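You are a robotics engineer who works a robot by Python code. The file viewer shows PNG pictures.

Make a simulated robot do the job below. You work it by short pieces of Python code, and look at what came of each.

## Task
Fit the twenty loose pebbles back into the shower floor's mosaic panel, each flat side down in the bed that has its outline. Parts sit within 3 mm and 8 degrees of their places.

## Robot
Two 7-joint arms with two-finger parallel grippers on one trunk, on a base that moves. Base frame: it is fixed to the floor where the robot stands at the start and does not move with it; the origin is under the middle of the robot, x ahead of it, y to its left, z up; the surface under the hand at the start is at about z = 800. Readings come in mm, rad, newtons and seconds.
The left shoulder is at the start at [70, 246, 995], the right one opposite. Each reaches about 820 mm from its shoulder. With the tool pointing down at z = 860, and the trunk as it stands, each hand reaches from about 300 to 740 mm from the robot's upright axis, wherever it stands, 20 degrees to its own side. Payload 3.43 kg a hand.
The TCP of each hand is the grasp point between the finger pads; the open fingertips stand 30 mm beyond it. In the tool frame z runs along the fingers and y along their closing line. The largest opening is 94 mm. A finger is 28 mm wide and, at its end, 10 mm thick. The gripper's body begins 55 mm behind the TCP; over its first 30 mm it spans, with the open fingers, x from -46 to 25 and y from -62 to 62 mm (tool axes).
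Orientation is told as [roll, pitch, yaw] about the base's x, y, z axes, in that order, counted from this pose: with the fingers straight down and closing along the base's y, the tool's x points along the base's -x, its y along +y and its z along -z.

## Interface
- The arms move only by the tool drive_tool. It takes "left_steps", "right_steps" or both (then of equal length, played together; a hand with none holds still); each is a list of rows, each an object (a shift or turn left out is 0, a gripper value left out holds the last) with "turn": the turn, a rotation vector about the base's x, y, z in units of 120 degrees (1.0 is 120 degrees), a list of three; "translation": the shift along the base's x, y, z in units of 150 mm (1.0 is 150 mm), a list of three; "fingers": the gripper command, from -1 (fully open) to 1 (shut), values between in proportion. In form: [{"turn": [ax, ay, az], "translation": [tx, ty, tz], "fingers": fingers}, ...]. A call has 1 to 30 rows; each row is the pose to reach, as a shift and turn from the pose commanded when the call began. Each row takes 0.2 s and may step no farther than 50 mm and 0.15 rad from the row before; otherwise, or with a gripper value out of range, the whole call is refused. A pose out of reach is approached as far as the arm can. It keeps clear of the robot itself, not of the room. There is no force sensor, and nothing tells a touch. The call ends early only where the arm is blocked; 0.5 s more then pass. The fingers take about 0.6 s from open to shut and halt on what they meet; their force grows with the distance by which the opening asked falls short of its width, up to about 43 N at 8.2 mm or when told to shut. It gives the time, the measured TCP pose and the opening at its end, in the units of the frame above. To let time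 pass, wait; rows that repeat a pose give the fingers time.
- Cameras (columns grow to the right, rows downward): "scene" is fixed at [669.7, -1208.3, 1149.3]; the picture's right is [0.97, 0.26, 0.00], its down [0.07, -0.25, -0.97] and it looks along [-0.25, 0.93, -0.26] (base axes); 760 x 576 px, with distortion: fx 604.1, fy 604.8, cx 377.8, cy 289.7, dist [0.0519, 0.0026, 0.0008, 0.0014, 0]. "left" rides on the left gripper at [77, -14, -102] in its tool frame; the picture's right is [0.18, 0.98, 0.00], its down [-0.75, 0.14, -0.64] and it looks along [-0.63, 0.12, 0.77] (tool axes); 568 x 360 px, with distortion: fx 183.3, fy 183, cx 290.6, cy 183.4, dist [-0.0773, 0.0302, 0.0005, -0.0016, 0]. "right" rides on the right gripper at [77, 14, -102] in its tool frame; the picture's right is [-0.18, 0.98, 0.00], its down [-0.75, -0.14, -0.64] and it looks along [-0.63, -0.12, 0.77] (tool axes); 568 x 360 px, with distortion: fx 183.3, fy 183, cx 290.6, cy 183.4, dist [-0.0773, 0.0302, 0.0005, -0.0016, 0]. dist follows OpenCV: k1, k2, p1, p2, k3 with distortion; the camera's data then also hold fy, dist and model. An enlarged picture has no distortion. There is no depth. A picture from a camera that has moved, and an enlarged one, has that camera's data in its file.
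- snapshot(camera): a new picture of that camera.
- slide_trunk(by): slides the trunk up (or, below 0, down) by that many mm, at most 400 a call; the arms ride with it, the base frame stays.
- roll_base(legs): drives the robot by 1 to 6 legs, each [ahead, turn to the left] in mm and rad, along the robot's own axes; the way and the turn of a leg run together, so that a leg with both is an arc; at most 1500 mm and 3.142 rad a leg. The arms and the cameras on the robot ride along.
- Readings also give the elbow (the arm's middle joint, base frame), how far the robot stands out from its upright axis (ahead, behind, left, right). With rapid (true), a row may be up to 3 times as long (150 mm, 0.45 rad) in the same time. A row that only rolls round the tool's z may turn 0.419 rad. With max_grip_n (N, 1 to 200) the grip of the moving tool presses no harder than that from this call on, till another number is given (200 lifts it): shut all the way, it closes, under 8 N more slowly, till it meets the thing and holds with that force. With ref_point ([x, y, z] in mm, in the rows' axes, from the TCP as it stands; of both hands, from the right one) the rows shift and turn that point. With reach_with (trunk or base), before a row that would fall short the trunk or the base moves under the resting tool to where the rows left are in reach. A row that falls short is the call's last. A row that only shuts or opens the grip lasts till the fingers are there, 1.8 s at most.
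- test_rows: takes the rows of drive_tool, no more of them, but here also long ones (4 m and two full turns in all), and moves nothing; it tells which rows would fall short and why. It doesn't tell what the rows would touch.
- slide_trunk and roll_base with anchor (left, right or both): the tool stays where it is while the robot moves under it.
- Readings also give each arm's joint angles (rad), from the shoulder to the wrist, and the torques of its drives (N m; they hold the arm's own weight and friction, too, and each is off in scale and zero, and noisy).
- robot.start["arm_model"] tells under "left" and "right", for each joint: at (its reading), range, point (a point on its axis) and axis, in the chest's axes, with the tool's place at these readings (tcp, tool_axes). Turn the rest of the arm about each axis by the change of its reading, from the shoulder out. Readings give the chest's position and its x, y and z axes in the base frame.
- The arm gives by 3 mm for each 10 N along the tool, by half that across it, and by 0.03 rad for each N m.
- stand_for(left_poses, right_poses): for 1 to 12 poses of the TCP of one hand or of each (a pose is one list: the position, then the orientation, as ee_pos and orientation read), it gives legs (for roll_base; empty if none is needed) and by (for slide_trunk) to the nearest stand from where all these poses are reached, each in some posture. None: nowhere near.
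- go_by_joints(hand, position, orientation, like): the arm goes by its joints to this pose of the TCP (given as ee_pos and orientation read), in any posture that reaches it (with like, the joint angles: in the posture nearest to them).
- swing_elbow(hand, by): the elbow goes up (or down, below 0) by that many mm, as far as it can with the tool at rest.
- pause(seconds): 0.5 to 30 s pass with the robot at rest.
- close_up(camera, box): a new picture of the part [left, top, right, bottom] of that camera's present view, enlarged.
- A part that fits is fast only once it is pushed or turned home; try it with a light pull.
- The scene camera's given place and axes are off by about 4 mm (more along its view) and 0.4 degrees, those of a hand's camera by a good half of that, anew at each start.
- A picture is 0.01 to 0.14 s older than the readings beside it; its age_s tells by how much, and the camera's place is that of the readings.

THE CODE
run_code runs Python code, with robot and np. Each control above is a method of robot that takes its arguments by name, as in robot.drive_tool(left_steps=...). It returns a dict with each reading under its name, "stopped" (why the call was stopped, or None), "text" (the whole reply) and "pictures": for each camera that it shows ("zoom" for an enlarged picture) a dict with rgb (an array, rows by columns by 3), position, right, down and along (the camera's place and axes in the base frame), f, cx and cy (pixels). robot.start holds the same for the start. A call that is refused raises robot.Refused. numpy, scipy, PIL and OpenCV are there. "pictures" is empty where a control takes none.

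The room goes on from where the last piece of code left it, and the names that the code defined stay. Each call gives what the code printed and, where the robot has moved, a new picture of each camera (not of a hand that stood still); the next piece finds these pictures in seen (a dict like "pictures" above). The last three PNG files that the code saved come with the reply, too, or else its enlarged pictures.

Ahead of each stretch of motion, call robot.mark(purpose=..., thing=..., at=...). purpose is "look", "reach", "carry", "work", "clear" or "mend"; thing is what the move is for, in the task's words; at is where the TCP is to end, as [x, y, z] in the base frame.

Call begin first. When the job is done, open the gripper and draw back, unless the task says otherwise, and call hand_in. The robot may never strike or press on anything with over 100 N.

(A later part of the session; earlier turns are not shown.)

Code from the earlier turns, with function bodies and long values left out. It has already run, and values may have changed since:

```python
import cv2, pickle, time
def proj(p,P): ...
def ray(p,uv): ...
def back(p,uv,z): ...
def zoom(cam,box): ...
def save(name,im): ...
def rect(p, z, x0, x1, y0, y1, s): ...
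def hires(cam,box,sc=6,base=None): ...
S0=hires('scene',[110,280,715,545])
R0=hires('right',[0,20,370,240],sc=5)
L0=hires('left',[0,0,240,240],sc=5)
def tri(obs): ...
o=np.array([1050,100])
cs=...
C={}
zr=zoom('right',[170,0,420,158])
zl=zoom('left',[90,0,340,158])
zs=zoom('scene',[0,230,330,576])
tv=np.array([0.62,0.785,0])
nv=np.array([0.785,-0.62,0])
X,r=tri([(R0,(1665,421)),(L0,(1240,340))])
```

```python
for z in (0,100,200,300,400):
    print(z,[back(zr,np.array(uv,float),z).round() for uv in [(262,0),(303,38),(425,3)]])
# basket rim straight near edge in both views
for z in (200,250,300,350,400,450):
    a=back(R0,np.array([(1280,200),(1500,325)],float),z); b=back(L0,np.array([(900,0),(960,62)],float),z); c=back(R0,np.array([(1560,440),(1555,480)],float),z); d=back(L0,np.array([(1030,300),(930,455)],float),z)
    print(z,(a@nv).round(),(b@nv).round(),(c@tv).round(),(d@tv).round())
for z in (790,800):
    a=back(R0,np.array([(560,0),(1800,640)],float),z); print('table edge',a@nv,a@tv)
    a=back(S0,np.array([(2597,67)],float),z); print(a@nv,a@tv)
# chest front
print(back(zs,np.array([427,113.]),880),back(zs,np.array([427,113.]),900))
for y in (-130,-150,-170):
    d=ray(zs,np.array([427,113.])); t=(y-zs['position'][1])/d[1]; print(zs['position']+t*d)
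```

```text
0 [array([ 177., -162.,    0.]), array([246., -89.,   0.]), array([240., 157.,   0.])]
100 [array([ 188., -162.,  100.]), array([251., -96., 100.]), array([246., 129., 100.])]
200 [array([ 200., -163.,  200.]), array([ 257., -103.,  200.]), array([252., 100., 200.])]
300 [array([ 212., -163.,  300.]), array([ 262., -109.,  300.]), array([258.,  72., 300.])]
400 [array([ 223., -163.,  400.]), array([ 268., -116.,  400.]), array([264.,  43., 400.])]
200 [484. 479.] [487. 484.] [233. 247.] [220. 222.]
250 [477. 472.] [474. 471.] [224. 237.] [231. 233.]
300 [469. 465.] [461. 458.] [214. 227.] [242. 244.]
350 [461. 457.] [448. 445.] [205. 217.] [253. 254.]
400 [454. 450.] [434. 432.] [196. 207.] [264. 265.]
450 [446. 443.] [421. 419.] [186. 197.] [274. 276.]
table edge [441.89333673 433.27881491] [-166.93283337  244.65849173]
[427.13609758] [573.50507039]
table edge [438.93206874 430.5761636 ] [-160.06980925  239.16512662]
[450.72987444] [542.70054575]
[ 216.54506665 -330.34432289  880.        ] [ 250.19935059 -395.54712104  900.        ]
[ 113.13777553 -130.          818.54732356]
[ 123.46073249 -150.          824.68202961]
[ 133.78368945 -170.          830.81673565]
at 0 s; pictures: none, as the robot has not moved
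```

```python
from scipy import ndimage as ndi
from scipy.optimize import least_squares, linear_sum_assignment
from scipy.spatial.transform import Rotation as Rot
from scipy.spatial import ConvexHull, cKDTree
g=S0['rgb'].astype(np.float32); lum=g.mean(-1)
quad=np.array([o+(128,316),o+(961,113),o+(1599,328),o+(705,630)],np.int32)
qm=cv2.fillConvexPoly(np.zeros(lum.shape,np.uint8),quad,1)
print(np.percentile(lum[qm>0],[5,25,45,50,55,60,65,70,75,95]))
cream=(lum>150)&(cv2.dilate(qm,np.ones((5,5)))>0)
lab,n=ndi.label(cream); big=np.argmax(np.bincount(lab.ravel())[1:])+1; cream=lab==big
holes=ndi.binary_fill_holes(cream)&~cream; lab,n=ndi.label(holes); sz=np.bincount(lab.ravel()); ids=[i for i in range(1,n+1) if sz[i]>2000]; print(len(ids))
bedpx=[]
vis=S0['rgb'].copy()
for i in ids:
    c=max(cv2.findContours((lab==i).astype(np.uint8),cv2.RETR_EXTERNAL,cv2.CHAIN_APPROX_NONE)[0],key=len)[:,0].astype(float)
    bedpx.append(c); vis[c[:,1].astype(int),c[:,0].astype(int)]=(255,0,0)
save('a.png',vis[180:760,1150:2680])
```

```text
[ 14.66666698  40.          89.          97.66666412 102.66666412
 107.         113.         147.23332977 198.66667175 213.66667175]
20
at 0 s; pictures: a.png
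```

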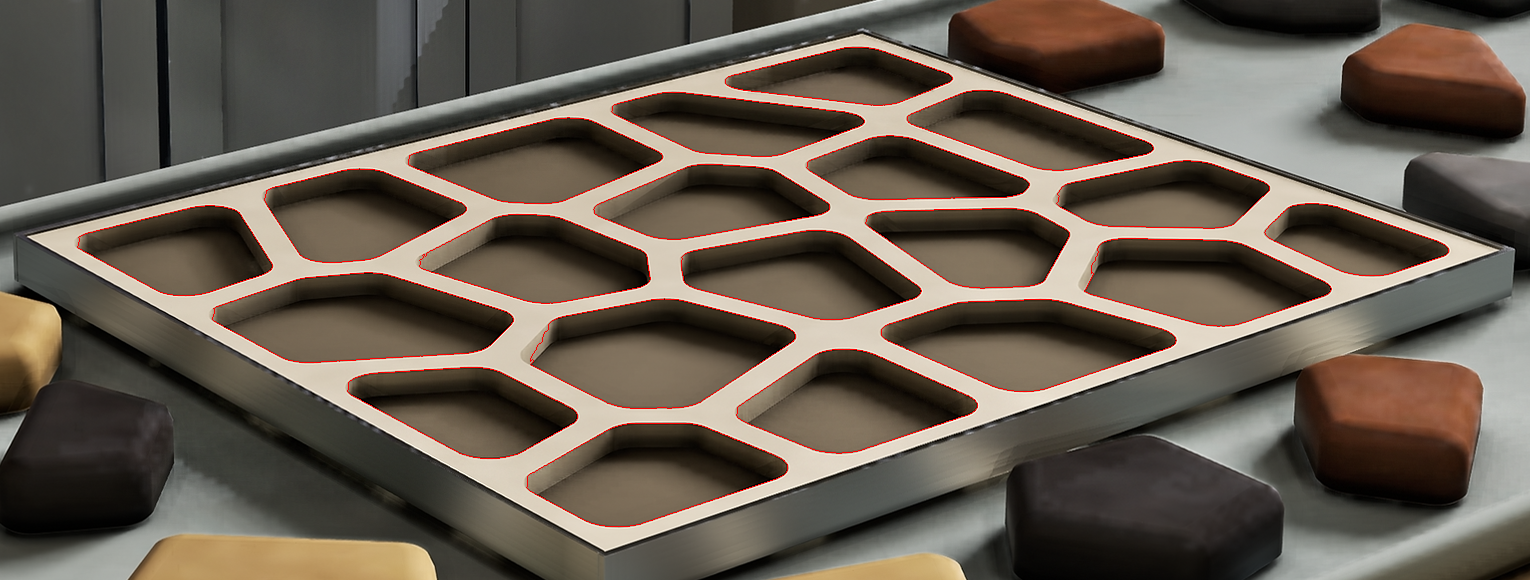

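```python
# boxes (x0,y0,x1,y1) in S0 pixel coordinates
A=lambda x0,y0,x1,y1:(x0,y0+400,x1,y1+400)
B=lambda x0,y0,x1,y1:(x0+1050,y0+100,x1+1050,y1+100)
Cc=lambda x0,y0,x1,y1:(x0+2000,y0,x1+2000,y1)
boxS={0:A(234,320,514,518),1:A(618,179,915,351),2:A(1002,57,1212,200),3:A(1146,159,1324,314),4:A(1259,313,1596,468),5:A(782,488,1097,710),6:A(1409,488,1740,700),7:A(1005,669,1318,875),
8:(1853,732,2147,900),9:B(1106,514,1384,689),10:B(1394,434,1584,586),
11:Cc(98,176,315,273),12:Cc(329,128,532,214),13:Cc(551,111,746,196),14:Cc(491,203,676,318),15:Cc(845,182,1007,277),16:Cc(1037,250,1290,365),17:Cc(849,305,1083,416),18:Cc(553,332,767,449),19:Cc(839,418,1088,545)}
boxR={1:(97,180,438,411),2:(571,285,764,502),3:(547,524,730,659),4:(523,695,738,852),5:(154,597,394,741),6:(495,825,670,938),7:(249,766,421,873),11:(1637,766,1794,899)}
boxL={11:(285,323,598,573),12:(714,604,903,780),14:(489,707,702,837),18:(182,712,391,846),17:(433,893,624,1026),19:(156,852,345,970)}
def grab(p,box,pad=14):
    x0,y0,x1,y1=box; im=p['rgb'][y0-pad:y1+pad,x0-pad:x1+pad].copy(); h,w=im.shape[:2]
    m=np.full((h,w),cv2.GC_BGD,np.uint8); m[pad-2:h-pad+2,pad-2:w-pad+2]=cv2.GC_PR_BGD
    cv2.ellipse(m,(w//2,h//2),(int((w/2-pad)*.95),int((h/2-pad)*.95)),0,0,360,int(cv2.GC_PR_FGD),-1)
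    cv2.ellipse(m,(w//2,h//2),(int((w/2-pad)*.55),int((h/2-pad)*.55)),0,0,360,int(cv2.GC_FGD),-1)
    cv2.grabCut(im,m,None,np.zeros((1,65)),np.zeros((1,65)),5,cv2.GC_INIT_WITH_MASK)
    f=((m==1)|(m==3)).astype(np.uint8); f=cv2.morphologyEx(f,cv2.MORPH_OPEN,np.ones((7,7)))
    c=max(cv2.findContours(f,cv2.RETR_EXTERNAL,cv2.CHAIN_APPROX_NONE)[0],key=len)[:,0].astype(float)+[x0-pad,y0-pad]
    return c
sil={}
for nm,p,bx in (('S',S0,boxS),('R',R0,boxR),('L',L0,boxL)):
    vis=p['rgb'].copy()
    for k,b in bx.items():
        c=grab(p,b); sil[nm,k]=c; cv2.polylines(vis,[c.astype(np.int32)],True,(0,255,0),2); cv2.putText(vis,str(k),(b[0],b[1]),0,1.5,(255,0,0),3)
    if nm=='S': vis=cv2.resize(vis[50:1350,150:3350],None,fx=.6,fy=.6,interpolation=cv2.INTER_AREA)
    else: vis=cv2.resize(vis,None,fx=.6,fy=.6,interpolation=cv2.INTER_AREA)
    save(f'v{nm}.png',vis)
```

```text
at 0 s; pictures: vS.png, vR.png, vL.png
```

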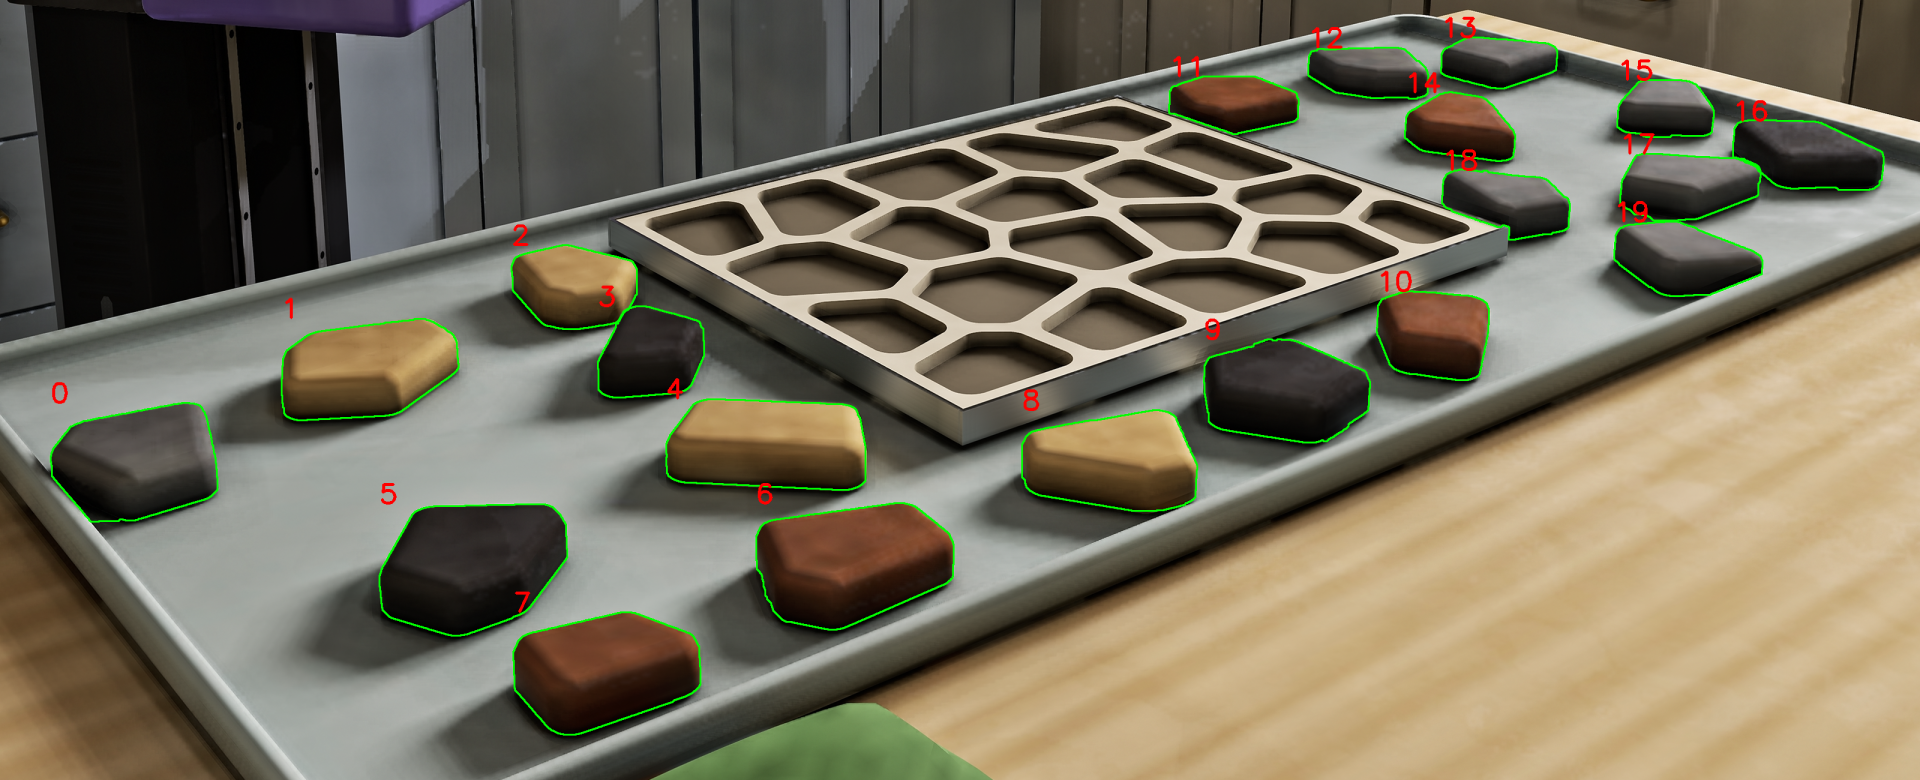

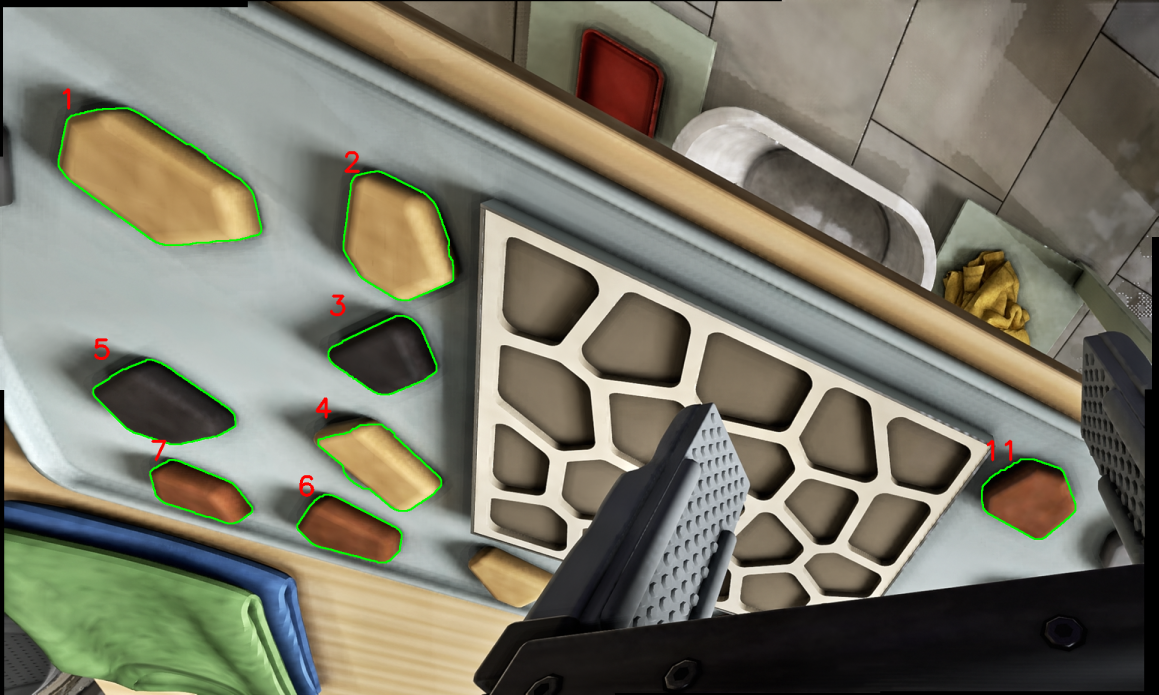

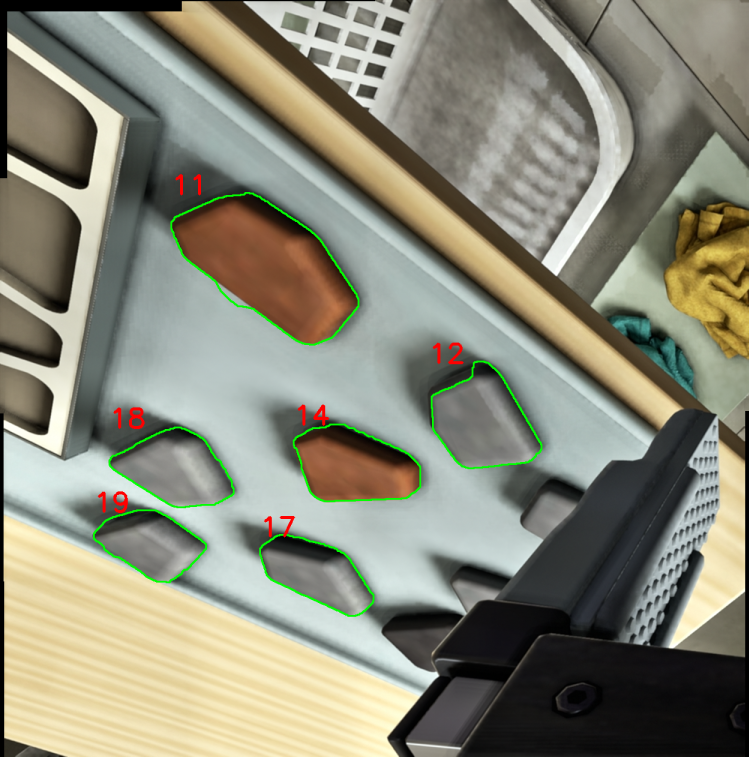

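```python
def adj(p,d):
    Rm=np.stack([p['right'],p['down'],p['along']],1); U,_,Vt=np.linalg.svd(Rm); Rm=U@Vt
    q=dict(p); q['position']=p['position']+Rm@d[:3]; R2=Rm@Rot.from_rotvec(d[3:6]).as_matrix()
    q['right'],q['down'],q['along']=R2.T; return q
def cream_edges(p,th,poly,excl=None):
    lum=p['rgb'].astype(np.float32).mean(-1); rb=p['rgb'][...,0].astype(int)-p['rgb'][...,2]
    qm=cv2.fillConvexPoly(np.zeros(lum.shape,np.uint8),np.array(poly,np.int32),1)
    m=((lum>th)&(rb>5)).astype(np.uint8)
    cs=cv2.findContours(m,cv2.RETR_LIST,cv2.CHAIN_APPROX_NONE)[0]
    pts=np.concatenate([c[:,0] for c in cs if len(c)>80]); qm=cv2.erode(qm,np.ones((15,15)))
    if excl is not None:
        for e in excl: cv2.fillPoly(qm,[np.array(e,np.int32)],0)
    return pts[qm[pts[:,1],pts[:,0]]>0].astype(float)
eR=cream_edges(R0,185,[(808,349),(1650,744),(1470,985),(1230,1010),(790,886)],[[(1190,660),(1260,800),(1240,1030),(880,1000),(1030,770),(1130,670)]])
eL=cream_edges(L0,185,[(15,70),(207,196),(103,759),(15,715)])
def hullpoly(P):
    return P[ConvexHull(P).vertices]
def resample(P,ds=0.5):
    Q=np.vstack([P,P[:1]]); s=np.r_[0,np.cumsum(np.linalg.norm(np.diff(Q,axis=0),axis=1))]
    t=np.linspace(0,s[-1],int(s[-1]/ds),endpoint=False); return np.stack([np.interp(t,s,Q[:,0]),np.interp(t,s,Q[:,1])],1)
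def sdist(P,pts):
    # signed distance (max over half planes) to convex CCW polygon
    e=np.roll(P,-1,0)-P; L=np.linalg.norm(e,axis=1); ok=L>1e-6; n=np.stack([e[:,1],-e[:,0]],1)[ok]/L[ok,None]
    return (pts@n.T-(P[ok]*n).sum(1)).max(1)
bedhull=[cv2.approxPolyDP(hullpoly(c).astype(np.float32),0.4,True)[:,0].astype(float) for c in bedpx]
def ccw(P):
    a=(P[:,0]*np.roll(P[:,1],-1)-P[:,1]*np.roll(P[:,0],-1)).sum(); return P if a>0 else P[::-1]
sig=np.r_[[4,4,6],[.007]*3,[2.3]*3,[.004]*3,[2.3]*3,[.004]*3]
def f(x):
    s,r,l=adj(S0,x[:6]),adj(R0,x[6:12]),adj(L0,x[12:18]); z=x[18]
    bs=[ccw(back(s,b,z)[:,:2]) for b in bedhull]; out=[]
    for p,e in((r,eR[::8]),(l,eL[::4])):
        P=back(p,e,z)[:,:2]; out.append(np.min([sdist(b,P) for b in bs],0))
    cr=back(s,quad.astype(float),z)[:,:2]
    oc=[(back(r,np.array([(808,349),(1650,744),(790,886.)]),z)[:,:2]-cr[[0,1,3]]).ravel(),(back(l,np.array([(207,196),(103,759.)]),z)[:,:2]-cr[[1,2]]).ravel()]
    return np.r_[np.concatenate(out)/1.5,np.concatenate(oc)/1.0,x[:18]/sig]
x=np.r_[np.zeros(18),817.]
for fs in(3,0.4):
    sol=least_squares(f,x,loss='soft_l1',f_scale=fs,x_scale=np.r_[sig,2]); x=sol.x
print(np.round(x,4)); rr=f(x)[:-28]*1.5; print(np.median(rr),np.median(abs(rr)))
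Sa,Ra,La=adj(S0,x[:6]),adj(R0,x[6:12]),adj(L0,x[12:18]); ZP=x[18]
cr=back(Sa,quad.astype(float),ZP); print(cr.round(1),[np.linalg.norm(cr[i]-cr[i-1]).round(1) for i in range(4)],np.linalg.norm(cr[0]-cr[2]),np.linalg.norm(cr[1]-cr[3]))
```

```text
[-2.793000e-01  1.006800e+00  9.476700e+00  5.300000e-03 -3.900000e-03
  2.900000e-03  1.884000e-01  1.509100e+00  3.756000e-01  1.600000e-03
 -8.500000e-03 -3.000000e-03 -1.255000e-01 -5.593000e-01 -7.055000e-01
  6.500000e-03 -5.000000e-04  1.000000e-03  8.206575e+02]
0.14430595946980418 0.298304472427958
[[ 328.1 -374.7  820.7]
 [ 508.6 -142.5  820.7]
 [ 695.5 -288.   820.7]
 [ 514.6 -520.8  820.7]] [np.float64(236.8), np.float64(294.0), np.float64(236.8), np.float64(294.8)] 377.4525964254682 378.2535193193083
at 0 s; pictures: none, as the robot has not moved
```

```python
def centroid(P):
    Q=np.roll(P,-1,0); c=P[:,0]*Q[:,1]-P[:,1]*Q[:,0]; return ((P+Q)*c[:,None]).sum(0)/(3*c.sum())
def area(P):
    Q=np.roll(P,-1,0); return (P[:,0]*Q[:,1]-P[:,1]*Q[:,0]).sum()/2
def R2(a): return np.array([[np.cos(a),-np.sin(a)],[np.sin(a),np.cos(a)]])
def smooth_outline(P,N=72,sg=1.0):
    Q=resample(P,0.25); Q=ndi.gaussian_filter1d(Q,sg/0.25,axis=0,mode='wrap'); Q=Q[np.linspace(0,len(Q),N,endpoint=False).astype(int)]
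    t=np.roll(Q,-1,0)-np.roll(Q,1,0); t/=np.linalg.norm(t,axis=1)[:,None]
    return Q,np.stack([t[:,1],-t[:,0]],1)
beds=[ccw(back(Sa,b,ZP)[:,:2]) for b in bedhull]
# number the beds by rows
tv2=(cr[1]-cr[0]+cr[2]-cr[3])[:2]; tv2/=np.linalg.norm(tv2); nv2=np.array([tv2[1],-tv2[0]]); PC=cr.mean(0)[:2]
bc=np.array([centroid(b) for b in beds]); order=np.argsort((bc-PC)@nv2); order=np.concatenate([sorted(order[i:i+5],key=lambda k:bc[k]@tv2) for i in range(0,20,5)])
beds=[beds[k] for k in order]; bedhull=[bedhull[k] for k in order]; bc=bc[order]
shp=[smooth_outline(b-c) for b,c in zip(beds,bc)]
ang=np.linspace(0,2*np.pi,48,endpoint=False); DIR=np.stack([np.cos(ang),np.sin(ang)],1)
def peb3(sh,pose,G,z0=None):
    c,h1,h2,k,zz=G; z0=zz if z0 is None else z0
    Q,N=sh; Rm=R2(pose[2]); a=(Q-c*N)@Rm.T; b=(Q-c*N)@Rm.T*k
    n=len(Q); return np.vstack([np.c_[a+pose[:2],np.full(n,z0)],np.c_[a+pose[:2],np.full(n,z0+h1)],np.c_[b+pose[:2],np.full(n,z0+h2)]])
cams={'S':Sa,'R':Ra,'L':La}
sup={k:(v@DIR.T).max(0) for k,v in sil.items()}
def res(i,j,pose,G,cams=cams):
    P=peb3(shp[j],pose,G); out=[]
    for nm in 'SRL':
        if (nm,i) in sup:
            p=cams[nm]; sc=((P[0]-p['position'])@p['along'])/p['f']
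            out.append(((proj(p,P)@DIR.T).max(0)-sup[nm,i])*sc)
    return np.concatenate(out)
G=[1.5,13,18,0.85,ZP-14.5]
p0={i:back(Sa,(sil['S',i].max(0)+sil['S',i].min(0))/2,ZP-6)[:2] for i in range(20)}
def quick(i,j,G):
    best=[]
    for th in np.linspace(0,2*np.pi,60,endpoint=False):
        pose=np.r_[p0[i],th]; r=res(i,j,pose,G)
        if th==0: J=np.stack([res(i,j,pose+d,G)-r for d in ([1,0,0],[0,1,0])],1); Ji=np.linalg.pinv(J)
        d=-Ji@r; r=r+J@d; best.append((np.abs(r).mean(),pose+np.r_[d,0]))
    cs=np.array([b[0] for b in best]); loc=[k for k in range(60) if cs[k]<=cs[k-1] and cs[k]<=cs[(k+1)%60]]; loc=sorted(loc,key=lambda k:cs[k])[:2]
    out=[]
    for k in loc:
        s=least_squares(lambda p:res(i,j,p,G),best[k][1],loss='soft_l1',f_scale=0.5,x_scale=[1,1,.04],max_nfev=12); out.append((np.abs(s.fun).mean(),s.x))
    return sorted(out,key=lambda a:a[0])
t0=time.time()
fits={(i,j):quick(i,j,G) for i in range(20) for j in range(20)}
Cm=np.array([[fits[i,j][0][0] for j in range(20)] for i in range(20)])
ri,ci=linear_sum_assignment(Cm)
for i,j in zip(ri,ci):
    s=np.argsort(Cm[i]); print(i,j,Cm[i,j].round(2),'| best',s[:3],Cm[i,s[:3]].round(2),fits[i,j][0][1].round(2))
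print(time.time()-t0)
```

```text
0 12 0.77 | best [ 6 12 18] [0.74 0.77 0.82] [ 252.45 -617.09    6.24]
1 5 1.48 | best [ 5 17  3] [1.48 1.89 1.91] [ 288.11 -532.47    1.02]
2 14 1.03 | best [14 15  8] [1.03 1.16 1.46] [ 332.57 -436.71    1.53]
3 10 0.93 | best [10 19 15] [0.93 1.55 1.99] [ 386.31 -491.6     5.53]
4 9 1.21 | best [ 9  3 11] [1.21 1.51 1.59] [ 454.9  -554.      3.92]
5 6 1.73 | best [ 6 16 18] [1.73 1.86 2.01] [ 388.83 -655.94    5.31]
6 7 1.32 | best [ 7 12 13] [1.32 1.57 1.59] [ 501.68 -625.81    2.94]
7 19 1.8 | best [19 10 16] [1.8  2.49 2.82] [ 451.73 -700.06    1.48]
8 13 0.57 | best [13  8 14] [0.57 0.86 0.91] [ 570.16 -532.27    4.74]
9 18 0.49 | best [18 14  7] [0.49 0.69 0.81] [ 619.09 -461.75    1.58]
10 15 0.57 | best [15 19  0] [0.57 1.04 1.21] [ 6.7129e+02 -3.9424e+02  5.9000e-01]
11 11 0.8 | best [11  2  9] [0.8  1.48 1.84] [ 563.73 -118.91    5.84]
12 17 0.87 | best [17  4  3] [0.87 1.02 1.49] [630.88 -38.2    2.55]
13 4 0.64 | best [0 4 6] [0.57 0.64 0.92] [696.64   1.63   3.19]
14 3 0.56 | best [3 4 7] [0.56 1.29 1.38] [ 678.37 -126.04    5.06]
15 0 0.66 | best [ 0 14 15] [0.66 0.69 0.85] [779.43 -67.75   2.34]
16 2 0.43 | best [2 3 5] [0.43 0.46 0.56] [ 837.55 -130.91    0.97]
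17 1 0.58 | best [ 1  3 17] [0.58 1.5  1.6 ] [ 778.34 -189.91    1.96]
18 8 0.7 | best [ 8 16 14] [0.7  1.27 1.38] [ 699.44 -237.61    2.74]
19 16 1.05 | best [16 14 13] [1.05 1.27 1.38] [ 769.32 -289.89    4.24]
13.761056184768677
at 0 s; pictures: none, as the robot has not moved
```

```python
xc=x.copy()
def joint(asg,poses,G,xc):
    ids=list(asg)
    def ff(v):
        xc_=v[:19]; G_=v[19:24]; cm={'S':adj(S0,xc_[:6]),'R':adj(R0,xc_[6:12]),'L':adj(L0,xc_[12:18])}
        out=[f(xc_)]
        for k,i in enumerate(ids): out.append(res(i,asg[i],v[24+3*k:27+3*k],G_,cm)/1.0)
        return np.concatenate(out)
    v=np.r_[xc,G,np.concatenate([poses[i] for i in ids])]
    s=least_squares(ff,v,loss='soft_l1',f_scale=0.4,x_scale=np.r_[sig,2,[.5,1,1,.03,1],np.tile([1,1,.04],len(ids))],max_nfev=25)
    v=s.x; return v[:19],v[19:24],{i:v[24+3*k:27+3*k] for k,i in enumerate(ids)}
asg={i:int(ci[i]) for i in (1,2,3,4,8,9,10,11,14,17,18)}; poses={i:fits[i,asg[i]][0][1] for i in asg}
for it in range(2):
    xc,G,poses=joint(asg,poses,G,xc); print(xc.round(4),G.round(2))
    Sa,Ra,La=adj(S0,xc[:6]),adj(R0,xc[6:12]),adj(L0,xc[12:18]); ZP=xc[18]; cams.update(S=Sa,R=Ra,L=La)
    beds=[ccw(back(Sa,b,ZP)[:,:2]) for b in bedhull]; bc=np.array([centroid(b) for b in beds]); shp=[smooth_outline(b-c) for b,c in zip(beds,bc)]
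    fits={(i,j):quick(i,j,G) for i in range(20) for j in range(20)}
    Cm=np.array([[fits[i,j][0][0] for j in range(20)] for i in range(20)]); ri,ci=linear_sum_assignment(Cm)
    asg={i:int(ci[i]) for i in range(20)}; poses={i:fits[i,asg[i]][0][1] for i in asg}
np.set_printoptions(suppress=True,linewidth=160)
for i,j in zip(ri,ci):
    s=np.argsort(Cm[i]); print(i,j,Cm[i,j].round(2),'| best',s[:3],Cm[i,s[:3]].round(2),fits[i,j][0][1].round(2),'alt',round(fits[i,j][-1][0],2))
```

```text
[-1.559000e-01 -9.452000e-01  9.621200e+00  3.600000e-03 -1.900000e-03
  3.300000e-03  4.368000e-01  5.723000e-01  1.108600e+00 -3.100000e-03
 -2.800000e-03 -3.000000e-04 -5.367000e-01 -7.900000e-01 -7.467000e-01
 -7.000000e-04  3.000000e-03  2.400000e-03  8.202246e+02] [  1.05  10.87  13.37   0.95 807.49]
[-8.609000e-01 -2.265800e+00  2.242430e+01  3.900000e-03 -7.000000e-04
  2.400000e-03  1.678100e+00  9.133000e-01  1.858300e+00 -1.100000e-03
 -3.000000e-04 -9.000000e-04 -1.715700e+00 -1.699700e+00 -6.568000e-01
 -4.000000e-04  3.800000e-03  3.100000e-03  8.219752e+02] [  1.32  10.94  13.29   0.95 809.38]
0 12 0.65 | best [12 18  6] [0.65 0.84 0.88] [ 254.58 -608.3    -0.01] alt 1.19
1 5 0.27 | best [ 5  3 11] [0.27 1.18 1.42] [ 291.7  -522.26    1.03] alt 1.63
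2 14 0.48 | best [14 15  8] [0.48 0.86 1.  ] [ 334.85 -428.49    1.53] alt 1.62
3 10 0.21 | best [10 19 15] [0.21 1.13 1.49] [ 387.83 -482.13    5.53] alt 1.66
4 9 0.8 | best [ 9 11  3] [0.8  1.3  1.68] [ 454.69 -543.35    3.94] alt 1.58
5 6 0.22 | best [6 4 7] [0.22 1.08 1.1 ] [ 390.93 -643.26    5.34] alt 1.19
6 7 0.3 | best [ 7 12 18] [0.3  0.8  0.98] [ 501.67 -613.78    2.96] alt 1.33
7 19 0.3 | best [19 15 10] [0.3  1.73 1.73] [ 451.43 -688.47    4.64] alt 1.19
8 13 0.32 | best [13  7 12] [0.32 0.62 0.73] [ 569.66 -526.21    4.71] alt 1.26
9 18 0.33 | best [18 12  7] [0.33 0.81 0.86] [ 618.23 -456.05    1.55] alt 0.67
10 15 0.18 | best [15  0 14] [0.18 0.73 0.84] [ 670.14 -389.73    0.59] alt 1.48
11 11 0.67 | best [11  2  9] [0.67 1.21 1.68] [ 563.98 -114.81    5.84] alt 1.9
12 17 0.62 | best [17  4  3] [0.62 1.12 1.29] [631.07 -36.01   2.55] alt 1.99
13 4 0.25 | best [ 4 17  0] [0.25 0.44 0.52] [696.35   1.18   3.18] alt 0.48
14 3 0.31 | best [3 1 4] [0.31 1.47 1.52] [ 677.84 -122.68    5.06] alt 2.78
15 0 0.25 | best [ 0 14 16] [0.25 0.62 0.84] [778.33 -66.23   2.33] alt 1.48
16 2 0.5 | best [2 5 1] [0.5 0.6 0.8] [ 835.93 -128.3     0.99] alt 0.78
17 1 0.36 | best [1 3 5] [0.36 1.41 1.46] [ 776.97 -186.      1.96] alt 1.43
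18 8 0.35 | best [ 8 16 14] [0.35 1.04 1.17] [ 698.56 -232.58    2.75] alt 2.16
19 16 0.68 | best [16 13 14] [0.68 1.05 1.06] [ 767.69 -284.09    4.23] alt 1.93
at 0 s; pictures: none, as the robot has not moved
```

```python
def joint2(asg,poses,G,xc,H):
    ids=list(asg)
    def ff(v):
        xc_=v[:19]; c,dh,k,zz=v[19:23]; cm={'S':adj(S0,xc_[:6]),'R':adj(R0,xc_[6:12]),'L':adj(L0,xc_[12:18])}
        fr=f(xc_); out=[fr[:-18],fr[-18:]*2,[(xc_[18]-zz-14)/0.2]]
        for n,i in enumerate(ids):
            h=v[26+4*n]; out.append(res(i,asg[i],v[23+4*n:26+4*n],[c,h-dh,h,k,zz],cm)/1.5)
        return np.concatenate(out)
    v=np.r_[xc,G,np.concatenate([np.r_[poses[i],H[i]] for i in ids])]
    s=least_squares(ff,v,loss='soft_l1',f_scale=0.4,x_scale=np.r_[sig,2,[.5,1,.03,1],np.tile([1,1,.04,1],len(ids))],max_nfev=30)
    v=s.x; return v[:19],v[19:23],{i:v[23+4*k:26+4*k] for k,i in enumerate(ids)},{i:v[26+4*k] for k,i in enumerate(ids)}
G2=[1.5,4,.9,805]; H={i:16 for i in range(20)}; xc=x.copy()
for it in range(3):
    Sa=adj(S0,xc[:6]); ZP=xc[18]
    beds=[ccw(back(Sa,b,ZP)[:,:2]) for b in bedhull]; bc=np.array([centroid(b) for b in beds]); shp=[smooth_outline(b-c) for b,c in zip(beds,bc)]
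    xc,G2,poses,H=joint2(asg,poses,G2,xc,H); print(xc.round(4),G2.round(2))
Sa,Ra,La=adj(S0,xc[:6]),adj(R0,xc[6:12]),adj(L0,xc[12:18]); ZP=xc[18]; cams.update(S=Sa,R=Ra,L=La)
Gi=lambda i:[G2[0],H[i]-G2[1],H[i],G2[2],G2[3]]
for i in range(20): print(i,asg[i],poses[i].round(2),H[i].round(1),np.abs(res(i,asg[i],poses[i],Gi(i))).mean().round(2))
def drawpeb(vis,p,P,col=(0,255,0),sc=1,off=(0,0)):
    uv=(proj(p,P)-off)*sc; n=len(uv)//3
    cv2.polylines(vis,[(hullpoly(uv)*16).astype(np.int32)],True,col,1,cv2.LINE_AA,4)
    cv2.polylines(vis,[(uv[2*n:]*16).astype(np.int32)],True,(0,200,255),1,cv2.LINE_AA,4)
vis=S0['rgb'].copy()
for i in range(20): drawpeb(vis,Sa,peb3(shp[asg[i]],poses[i],Gi(i)))
save('a.png',vis[420:1320,200:2150]); save('b.png',vis[80:900,1850:3350])
```

```text
[ -0.8807  -0.0842   7.8641   0.0036  -0.0008   0.0026  -0.21     1.4997   0.7435  -0.0007   0.0001  -0.0002   0.2669  -0.2025  -0.2227   0.0001   0.0039
   0.0022 819.3007] [  1.01   2.41   0.95 806.51]
[ -0.8767  -0.0769   7.8797   0.0036  -0.0008   0.0027  -0.1988   1.4167   0.7437  -0.0008   0.      -0.0002   0.2554  -0.2027  -0.228    0.0001   0.0039
   0.0023 819.2922] [  1.07   2.39   0.95 806.51]
[ -0.8767  -0.0768   7.8798   0.0036  -0.0008   0.0027  -0.1988   1.4168   0.7437  -0.0008   0.      -0.0002   0.2554  -0.2027  -0.228    0.0001   0.0039
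   0.0023 819.2922] [  1.07   2.39   0.95 806.51]
0 12 [ 253.48 -616.02   -0.01] 14.1 0.52
1 5 [ 290.78 -528.17    1.05] 13.5 0.15
2 14 [ 334.49 -433.17    1.52] 13.6 0.39
3 10 [ 387.99 -487.55    5.54] 13.3 0.17
4 9 [ 455.67 -549.5     3.93] 13.2 0.87
5 6 [ 391.11 -650.49    5.36] 13.3 0.2
6 7 [ 503.24 -620.7     2.97] 13.5 0.21
7 19 [ 452.27 -696.2     4.64] 13.2 0.24
8 13 [ 572.16 -532.18    4.72] 13.7 0.17
9 18 [ 621.39 -461.6     1.57] 13.9 0.17
10 15 [ 673.9  -393.89    0.59] 13.4 0.09
11 11 [ 566.39 -115.8     5.84] 13.9 0.51
12 17 [634.25 -36.37   2.54] 13.2 0.61
13 4 [700.5    0.89   3.21] 13.6 0.17
14 3 [ 681.67 -123.95    5.06] 13.2 0.26
15 0 [783.28 -67.09   2.34] 13.6 0.15
16 2 [ 841.11 -131.54    0.93] 14.8 0.29
17 1 [ 782.04 -187.92    1.96] 13.3 0.31
18 8 [ 702.68 -235.08    2.75] 13.3 0.21
19 16 [ 772.71 -287.21    4.24] 13.4 0.65
at 0 s; pictures: a.png, b.png
```

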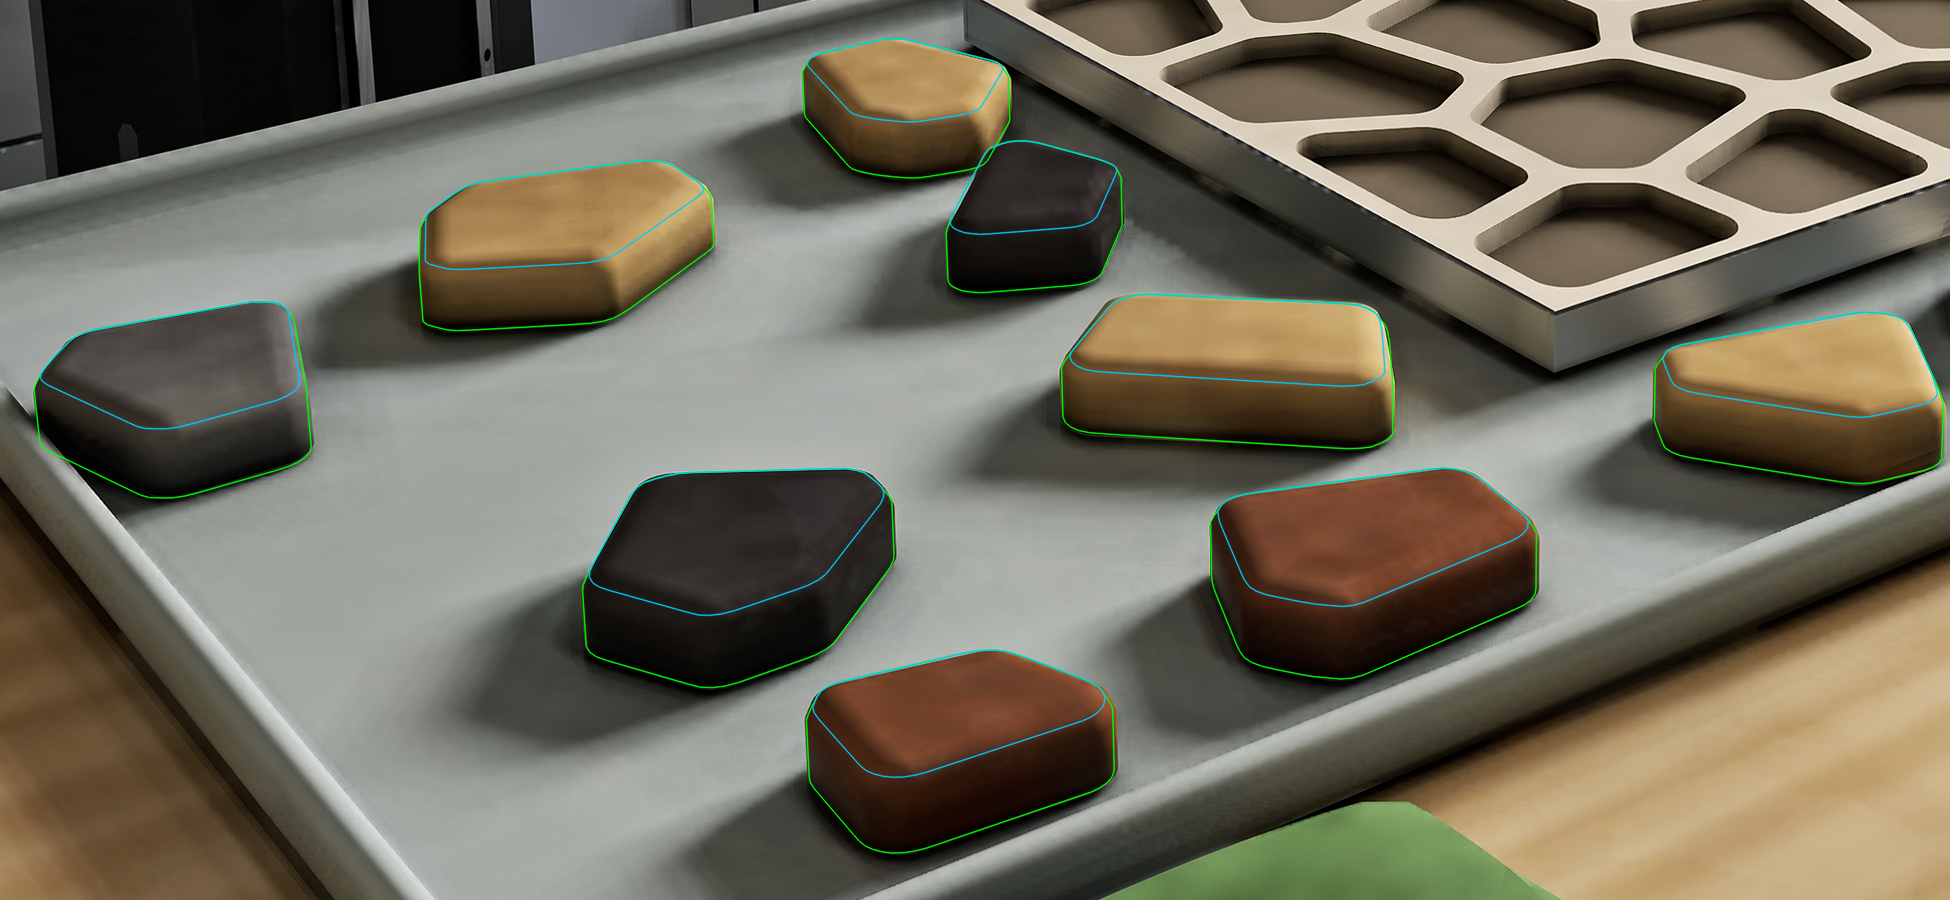

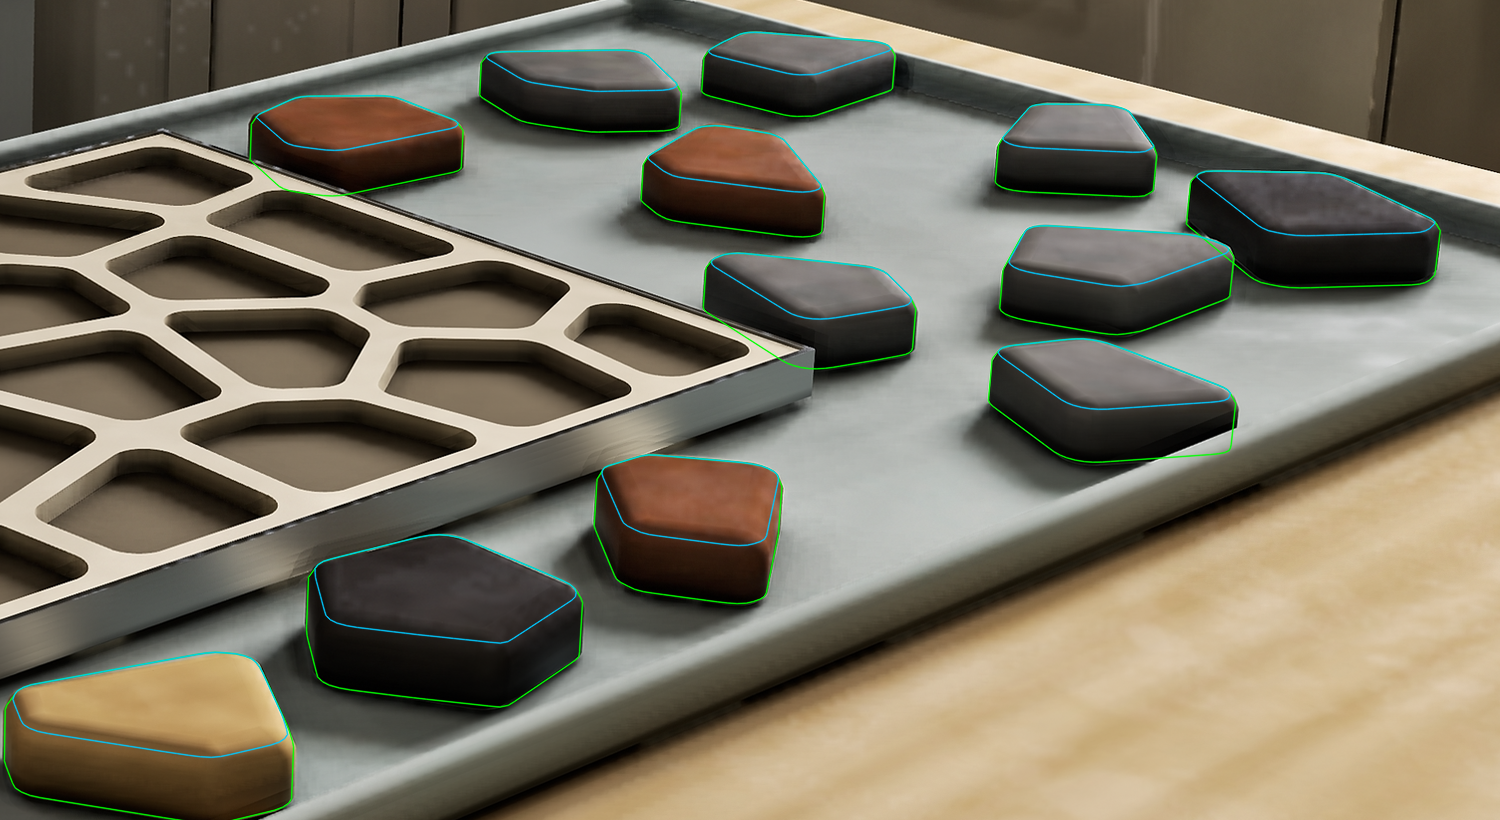

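```python
z1=zoom('scene',[330,150,430,245]); z2=zoom('scene',[440,130,540,215]); z3=zoom('right',[150,110,460,290])
save('a.png',z1['rgb']);save('b.png',z2['rgb']);save('c.png',z3['rgb'])
print(z1['f'],z1['cx'],z1['cy'])
for nm,z,c in(('r',z1,robot.start['right_ee_pos']),('l',z2,robot.start['left_ee_pos'])):
    za=adj(z,xc[:6]); c=np.array(c)
    for d in ([0,0,0],[14,-47,-30],[-14,-47,-30],[14,-57,-30],[-14,-57,-30],[14,47,-30],[-14,47,-30]): print(nm,d,proj(za,c+d).round())
```

```text
3671.0 366.8 845.8
r [0, 0, 0] [342. 335.]
r [14, -47, -30] [346. 464.]
r [-14, -47, -30] [249. 460.]
r [14, -57, -30] [336. 469.]
r [-14, -57, -30] [239. 466.]
r [14, 47, -30] [428. 418.]
r [-14, 47, -30] [339. 415.]
l [0, 0, 0] [312. 380.]
l [14, -47, -30] [337. 487.]
l [-14, -47, -30] [250. 485.]
l [14, -57, -30] [334. 491.]
l [-14, -57, -30] [246. 489.]
l [14, 47, -30] [363. 457.]
l [-14, 47, -30] [282. 455.]
at 0 s; pictures: a.png, b.png, c.png
```

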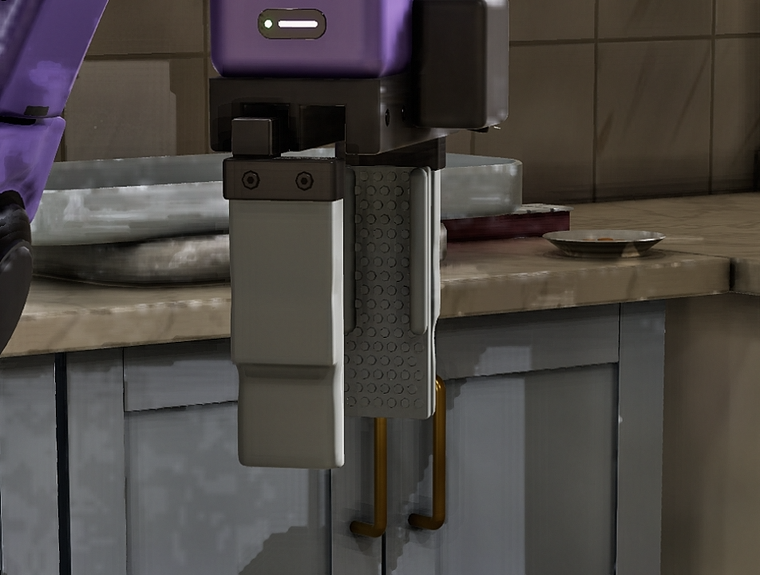

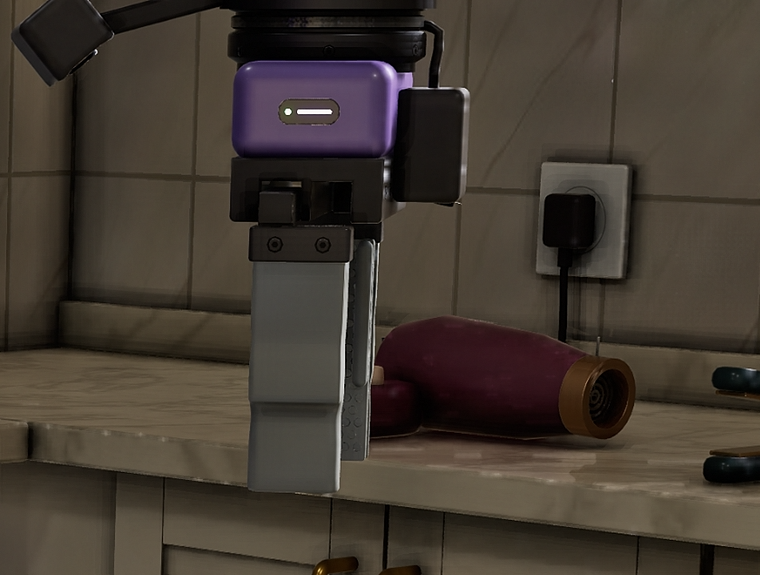

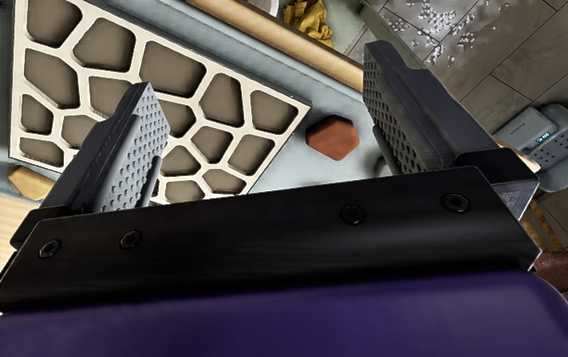

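```python
print(np.degrees(np.arctan2(nv2[1],nv2[0])), PC@nv2, PC@tv2)
hd=np.arctan2(nv2[1],nv2[0]); bpos=160*nv2+55*tv2
at=np.r_[bpos+R2(hd)@[387,-180],1022]
robot.mark(purpose='reach',thing='pebbles on the tray',at=[float(a) for a in at])
r=robot.roll_base(legs=[[175,float(hd+0.001)]])
print(r['text']); last=r
```

```text
-37.85878683813113 607.4410594793475 52.330402476904794
t: 2.7
left_ee_pos: [701.0, -230.2, 1025.0]
left_orientation: [0.0, -0.001, -0.665]
left_gripper_width: 93.9
left_joint angles: [2.779, 0.016, 0.164, 1.422, 0.414, -1.628, 0.651]
left_joint torques: [14.8, 0.82, 2.31, -8.94, 0.01, -0.21, 0.04]
left_elbow: [471.3, 12.2, 1255.2]
right_ee_pos: [357.0, -433.7, 1021.7]
right_orientation: [0.0, 0.001, -0.663]
right_gripper_width: 93.9
right_joint angles: [2.96, 0.644, 0.675, 2.005, -0.082, -1.738, 1.326]
right_joint torques: [8.48, -2.83, 5.2, -5.88, 0.01, 0.03, 0.09]
right_elbow: [24.2, -463.1, 1228.2]
trunk travel left (down, up): [-575.0, 265.0]
robot x, y, heading: [163.8, -54.7, -0.663]
stands out: [588.0, 272.0, 309.0, 482.0]
chest position: [164.6, -56.5, 994.5]
chest axes: [[0.7872, -0.6167, 0.0003], [0.6167, 0.7872, -0.0001], [-0.0001, 0.0002, 1.0]]
at 3 s; pictures: scene, right, left
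```

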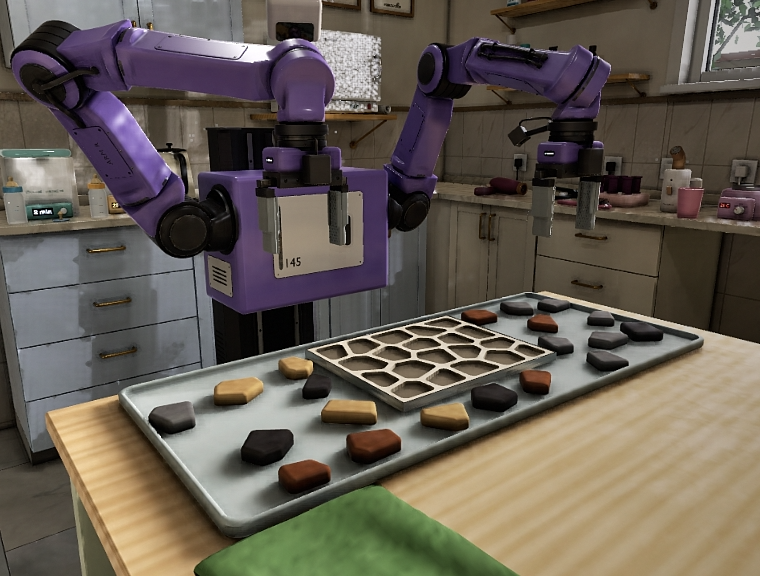

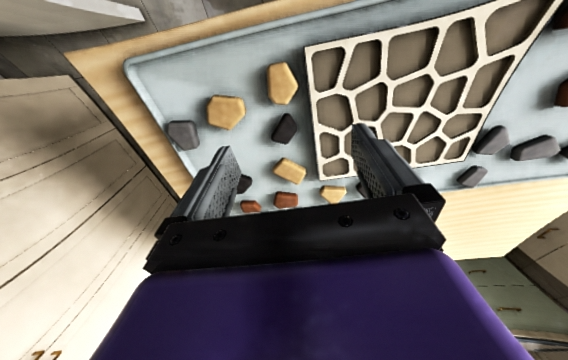

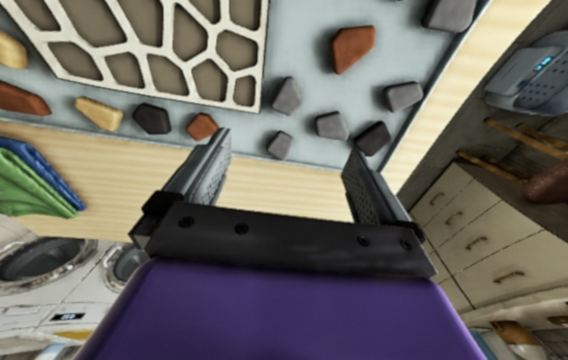

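```python
R1=hires('right',[140,0,568,220],sc=5); L1=hires('left',[0,0,500,180],sc=5)
st1=last
save('a.png',R1['rgb']);save('b.png',L1['rgb']); print(R1['rgb'].shape,L1['rgb'].shape)
for p,h in((R1,'right'),(L1,'left')):
    Rm=Rot.from_euler('xyz',last[h+'_orientation']).as_matrix()@np.diag([-1,1,-1]); print(Rm.T@(p['position']-last[h+'_ee_pos']), Rm.T@p['along'],Rm.T@p['right'])
for p,h in((R0,'right'),(L0,'left')):
    Rm=Rot.from_euler('xyz',robot.start[h+'_orientation']).as_matrix()@np.diag([-1,1,-1]); print(Rm.T@(p['position']-robot.start[h+'_ee_pos']), Rm.T@p['along'],Rm.T@p['right'])
```

```text
(1164, 2251, 3) (953, 2605, 3)
[  78.34842731   16.03740456 -100.821702  ] [-0.63231192 -0.11722862  0.76586807] [-0.18340704  0.9830429  -0.00088341]
[  77.57293754  -15.033267   -101.87762386] [-0.62960559  0.11967893  0.76762999] [ 0.18538732  0.98270176 -0.00098539]
[  76.45320174   15.02907195 -100.96818776] [-0.6295091  -0.11912595  0.76778006] [-0.1860471   0.98254666 -0.00011045]
[  77.3  -13.7 -100.3] [-0.631   0.1199  0.7664] [ 0.1842  0.9829 -0.0022]
at 3 s; pictures: none, as the robot has not moved
```

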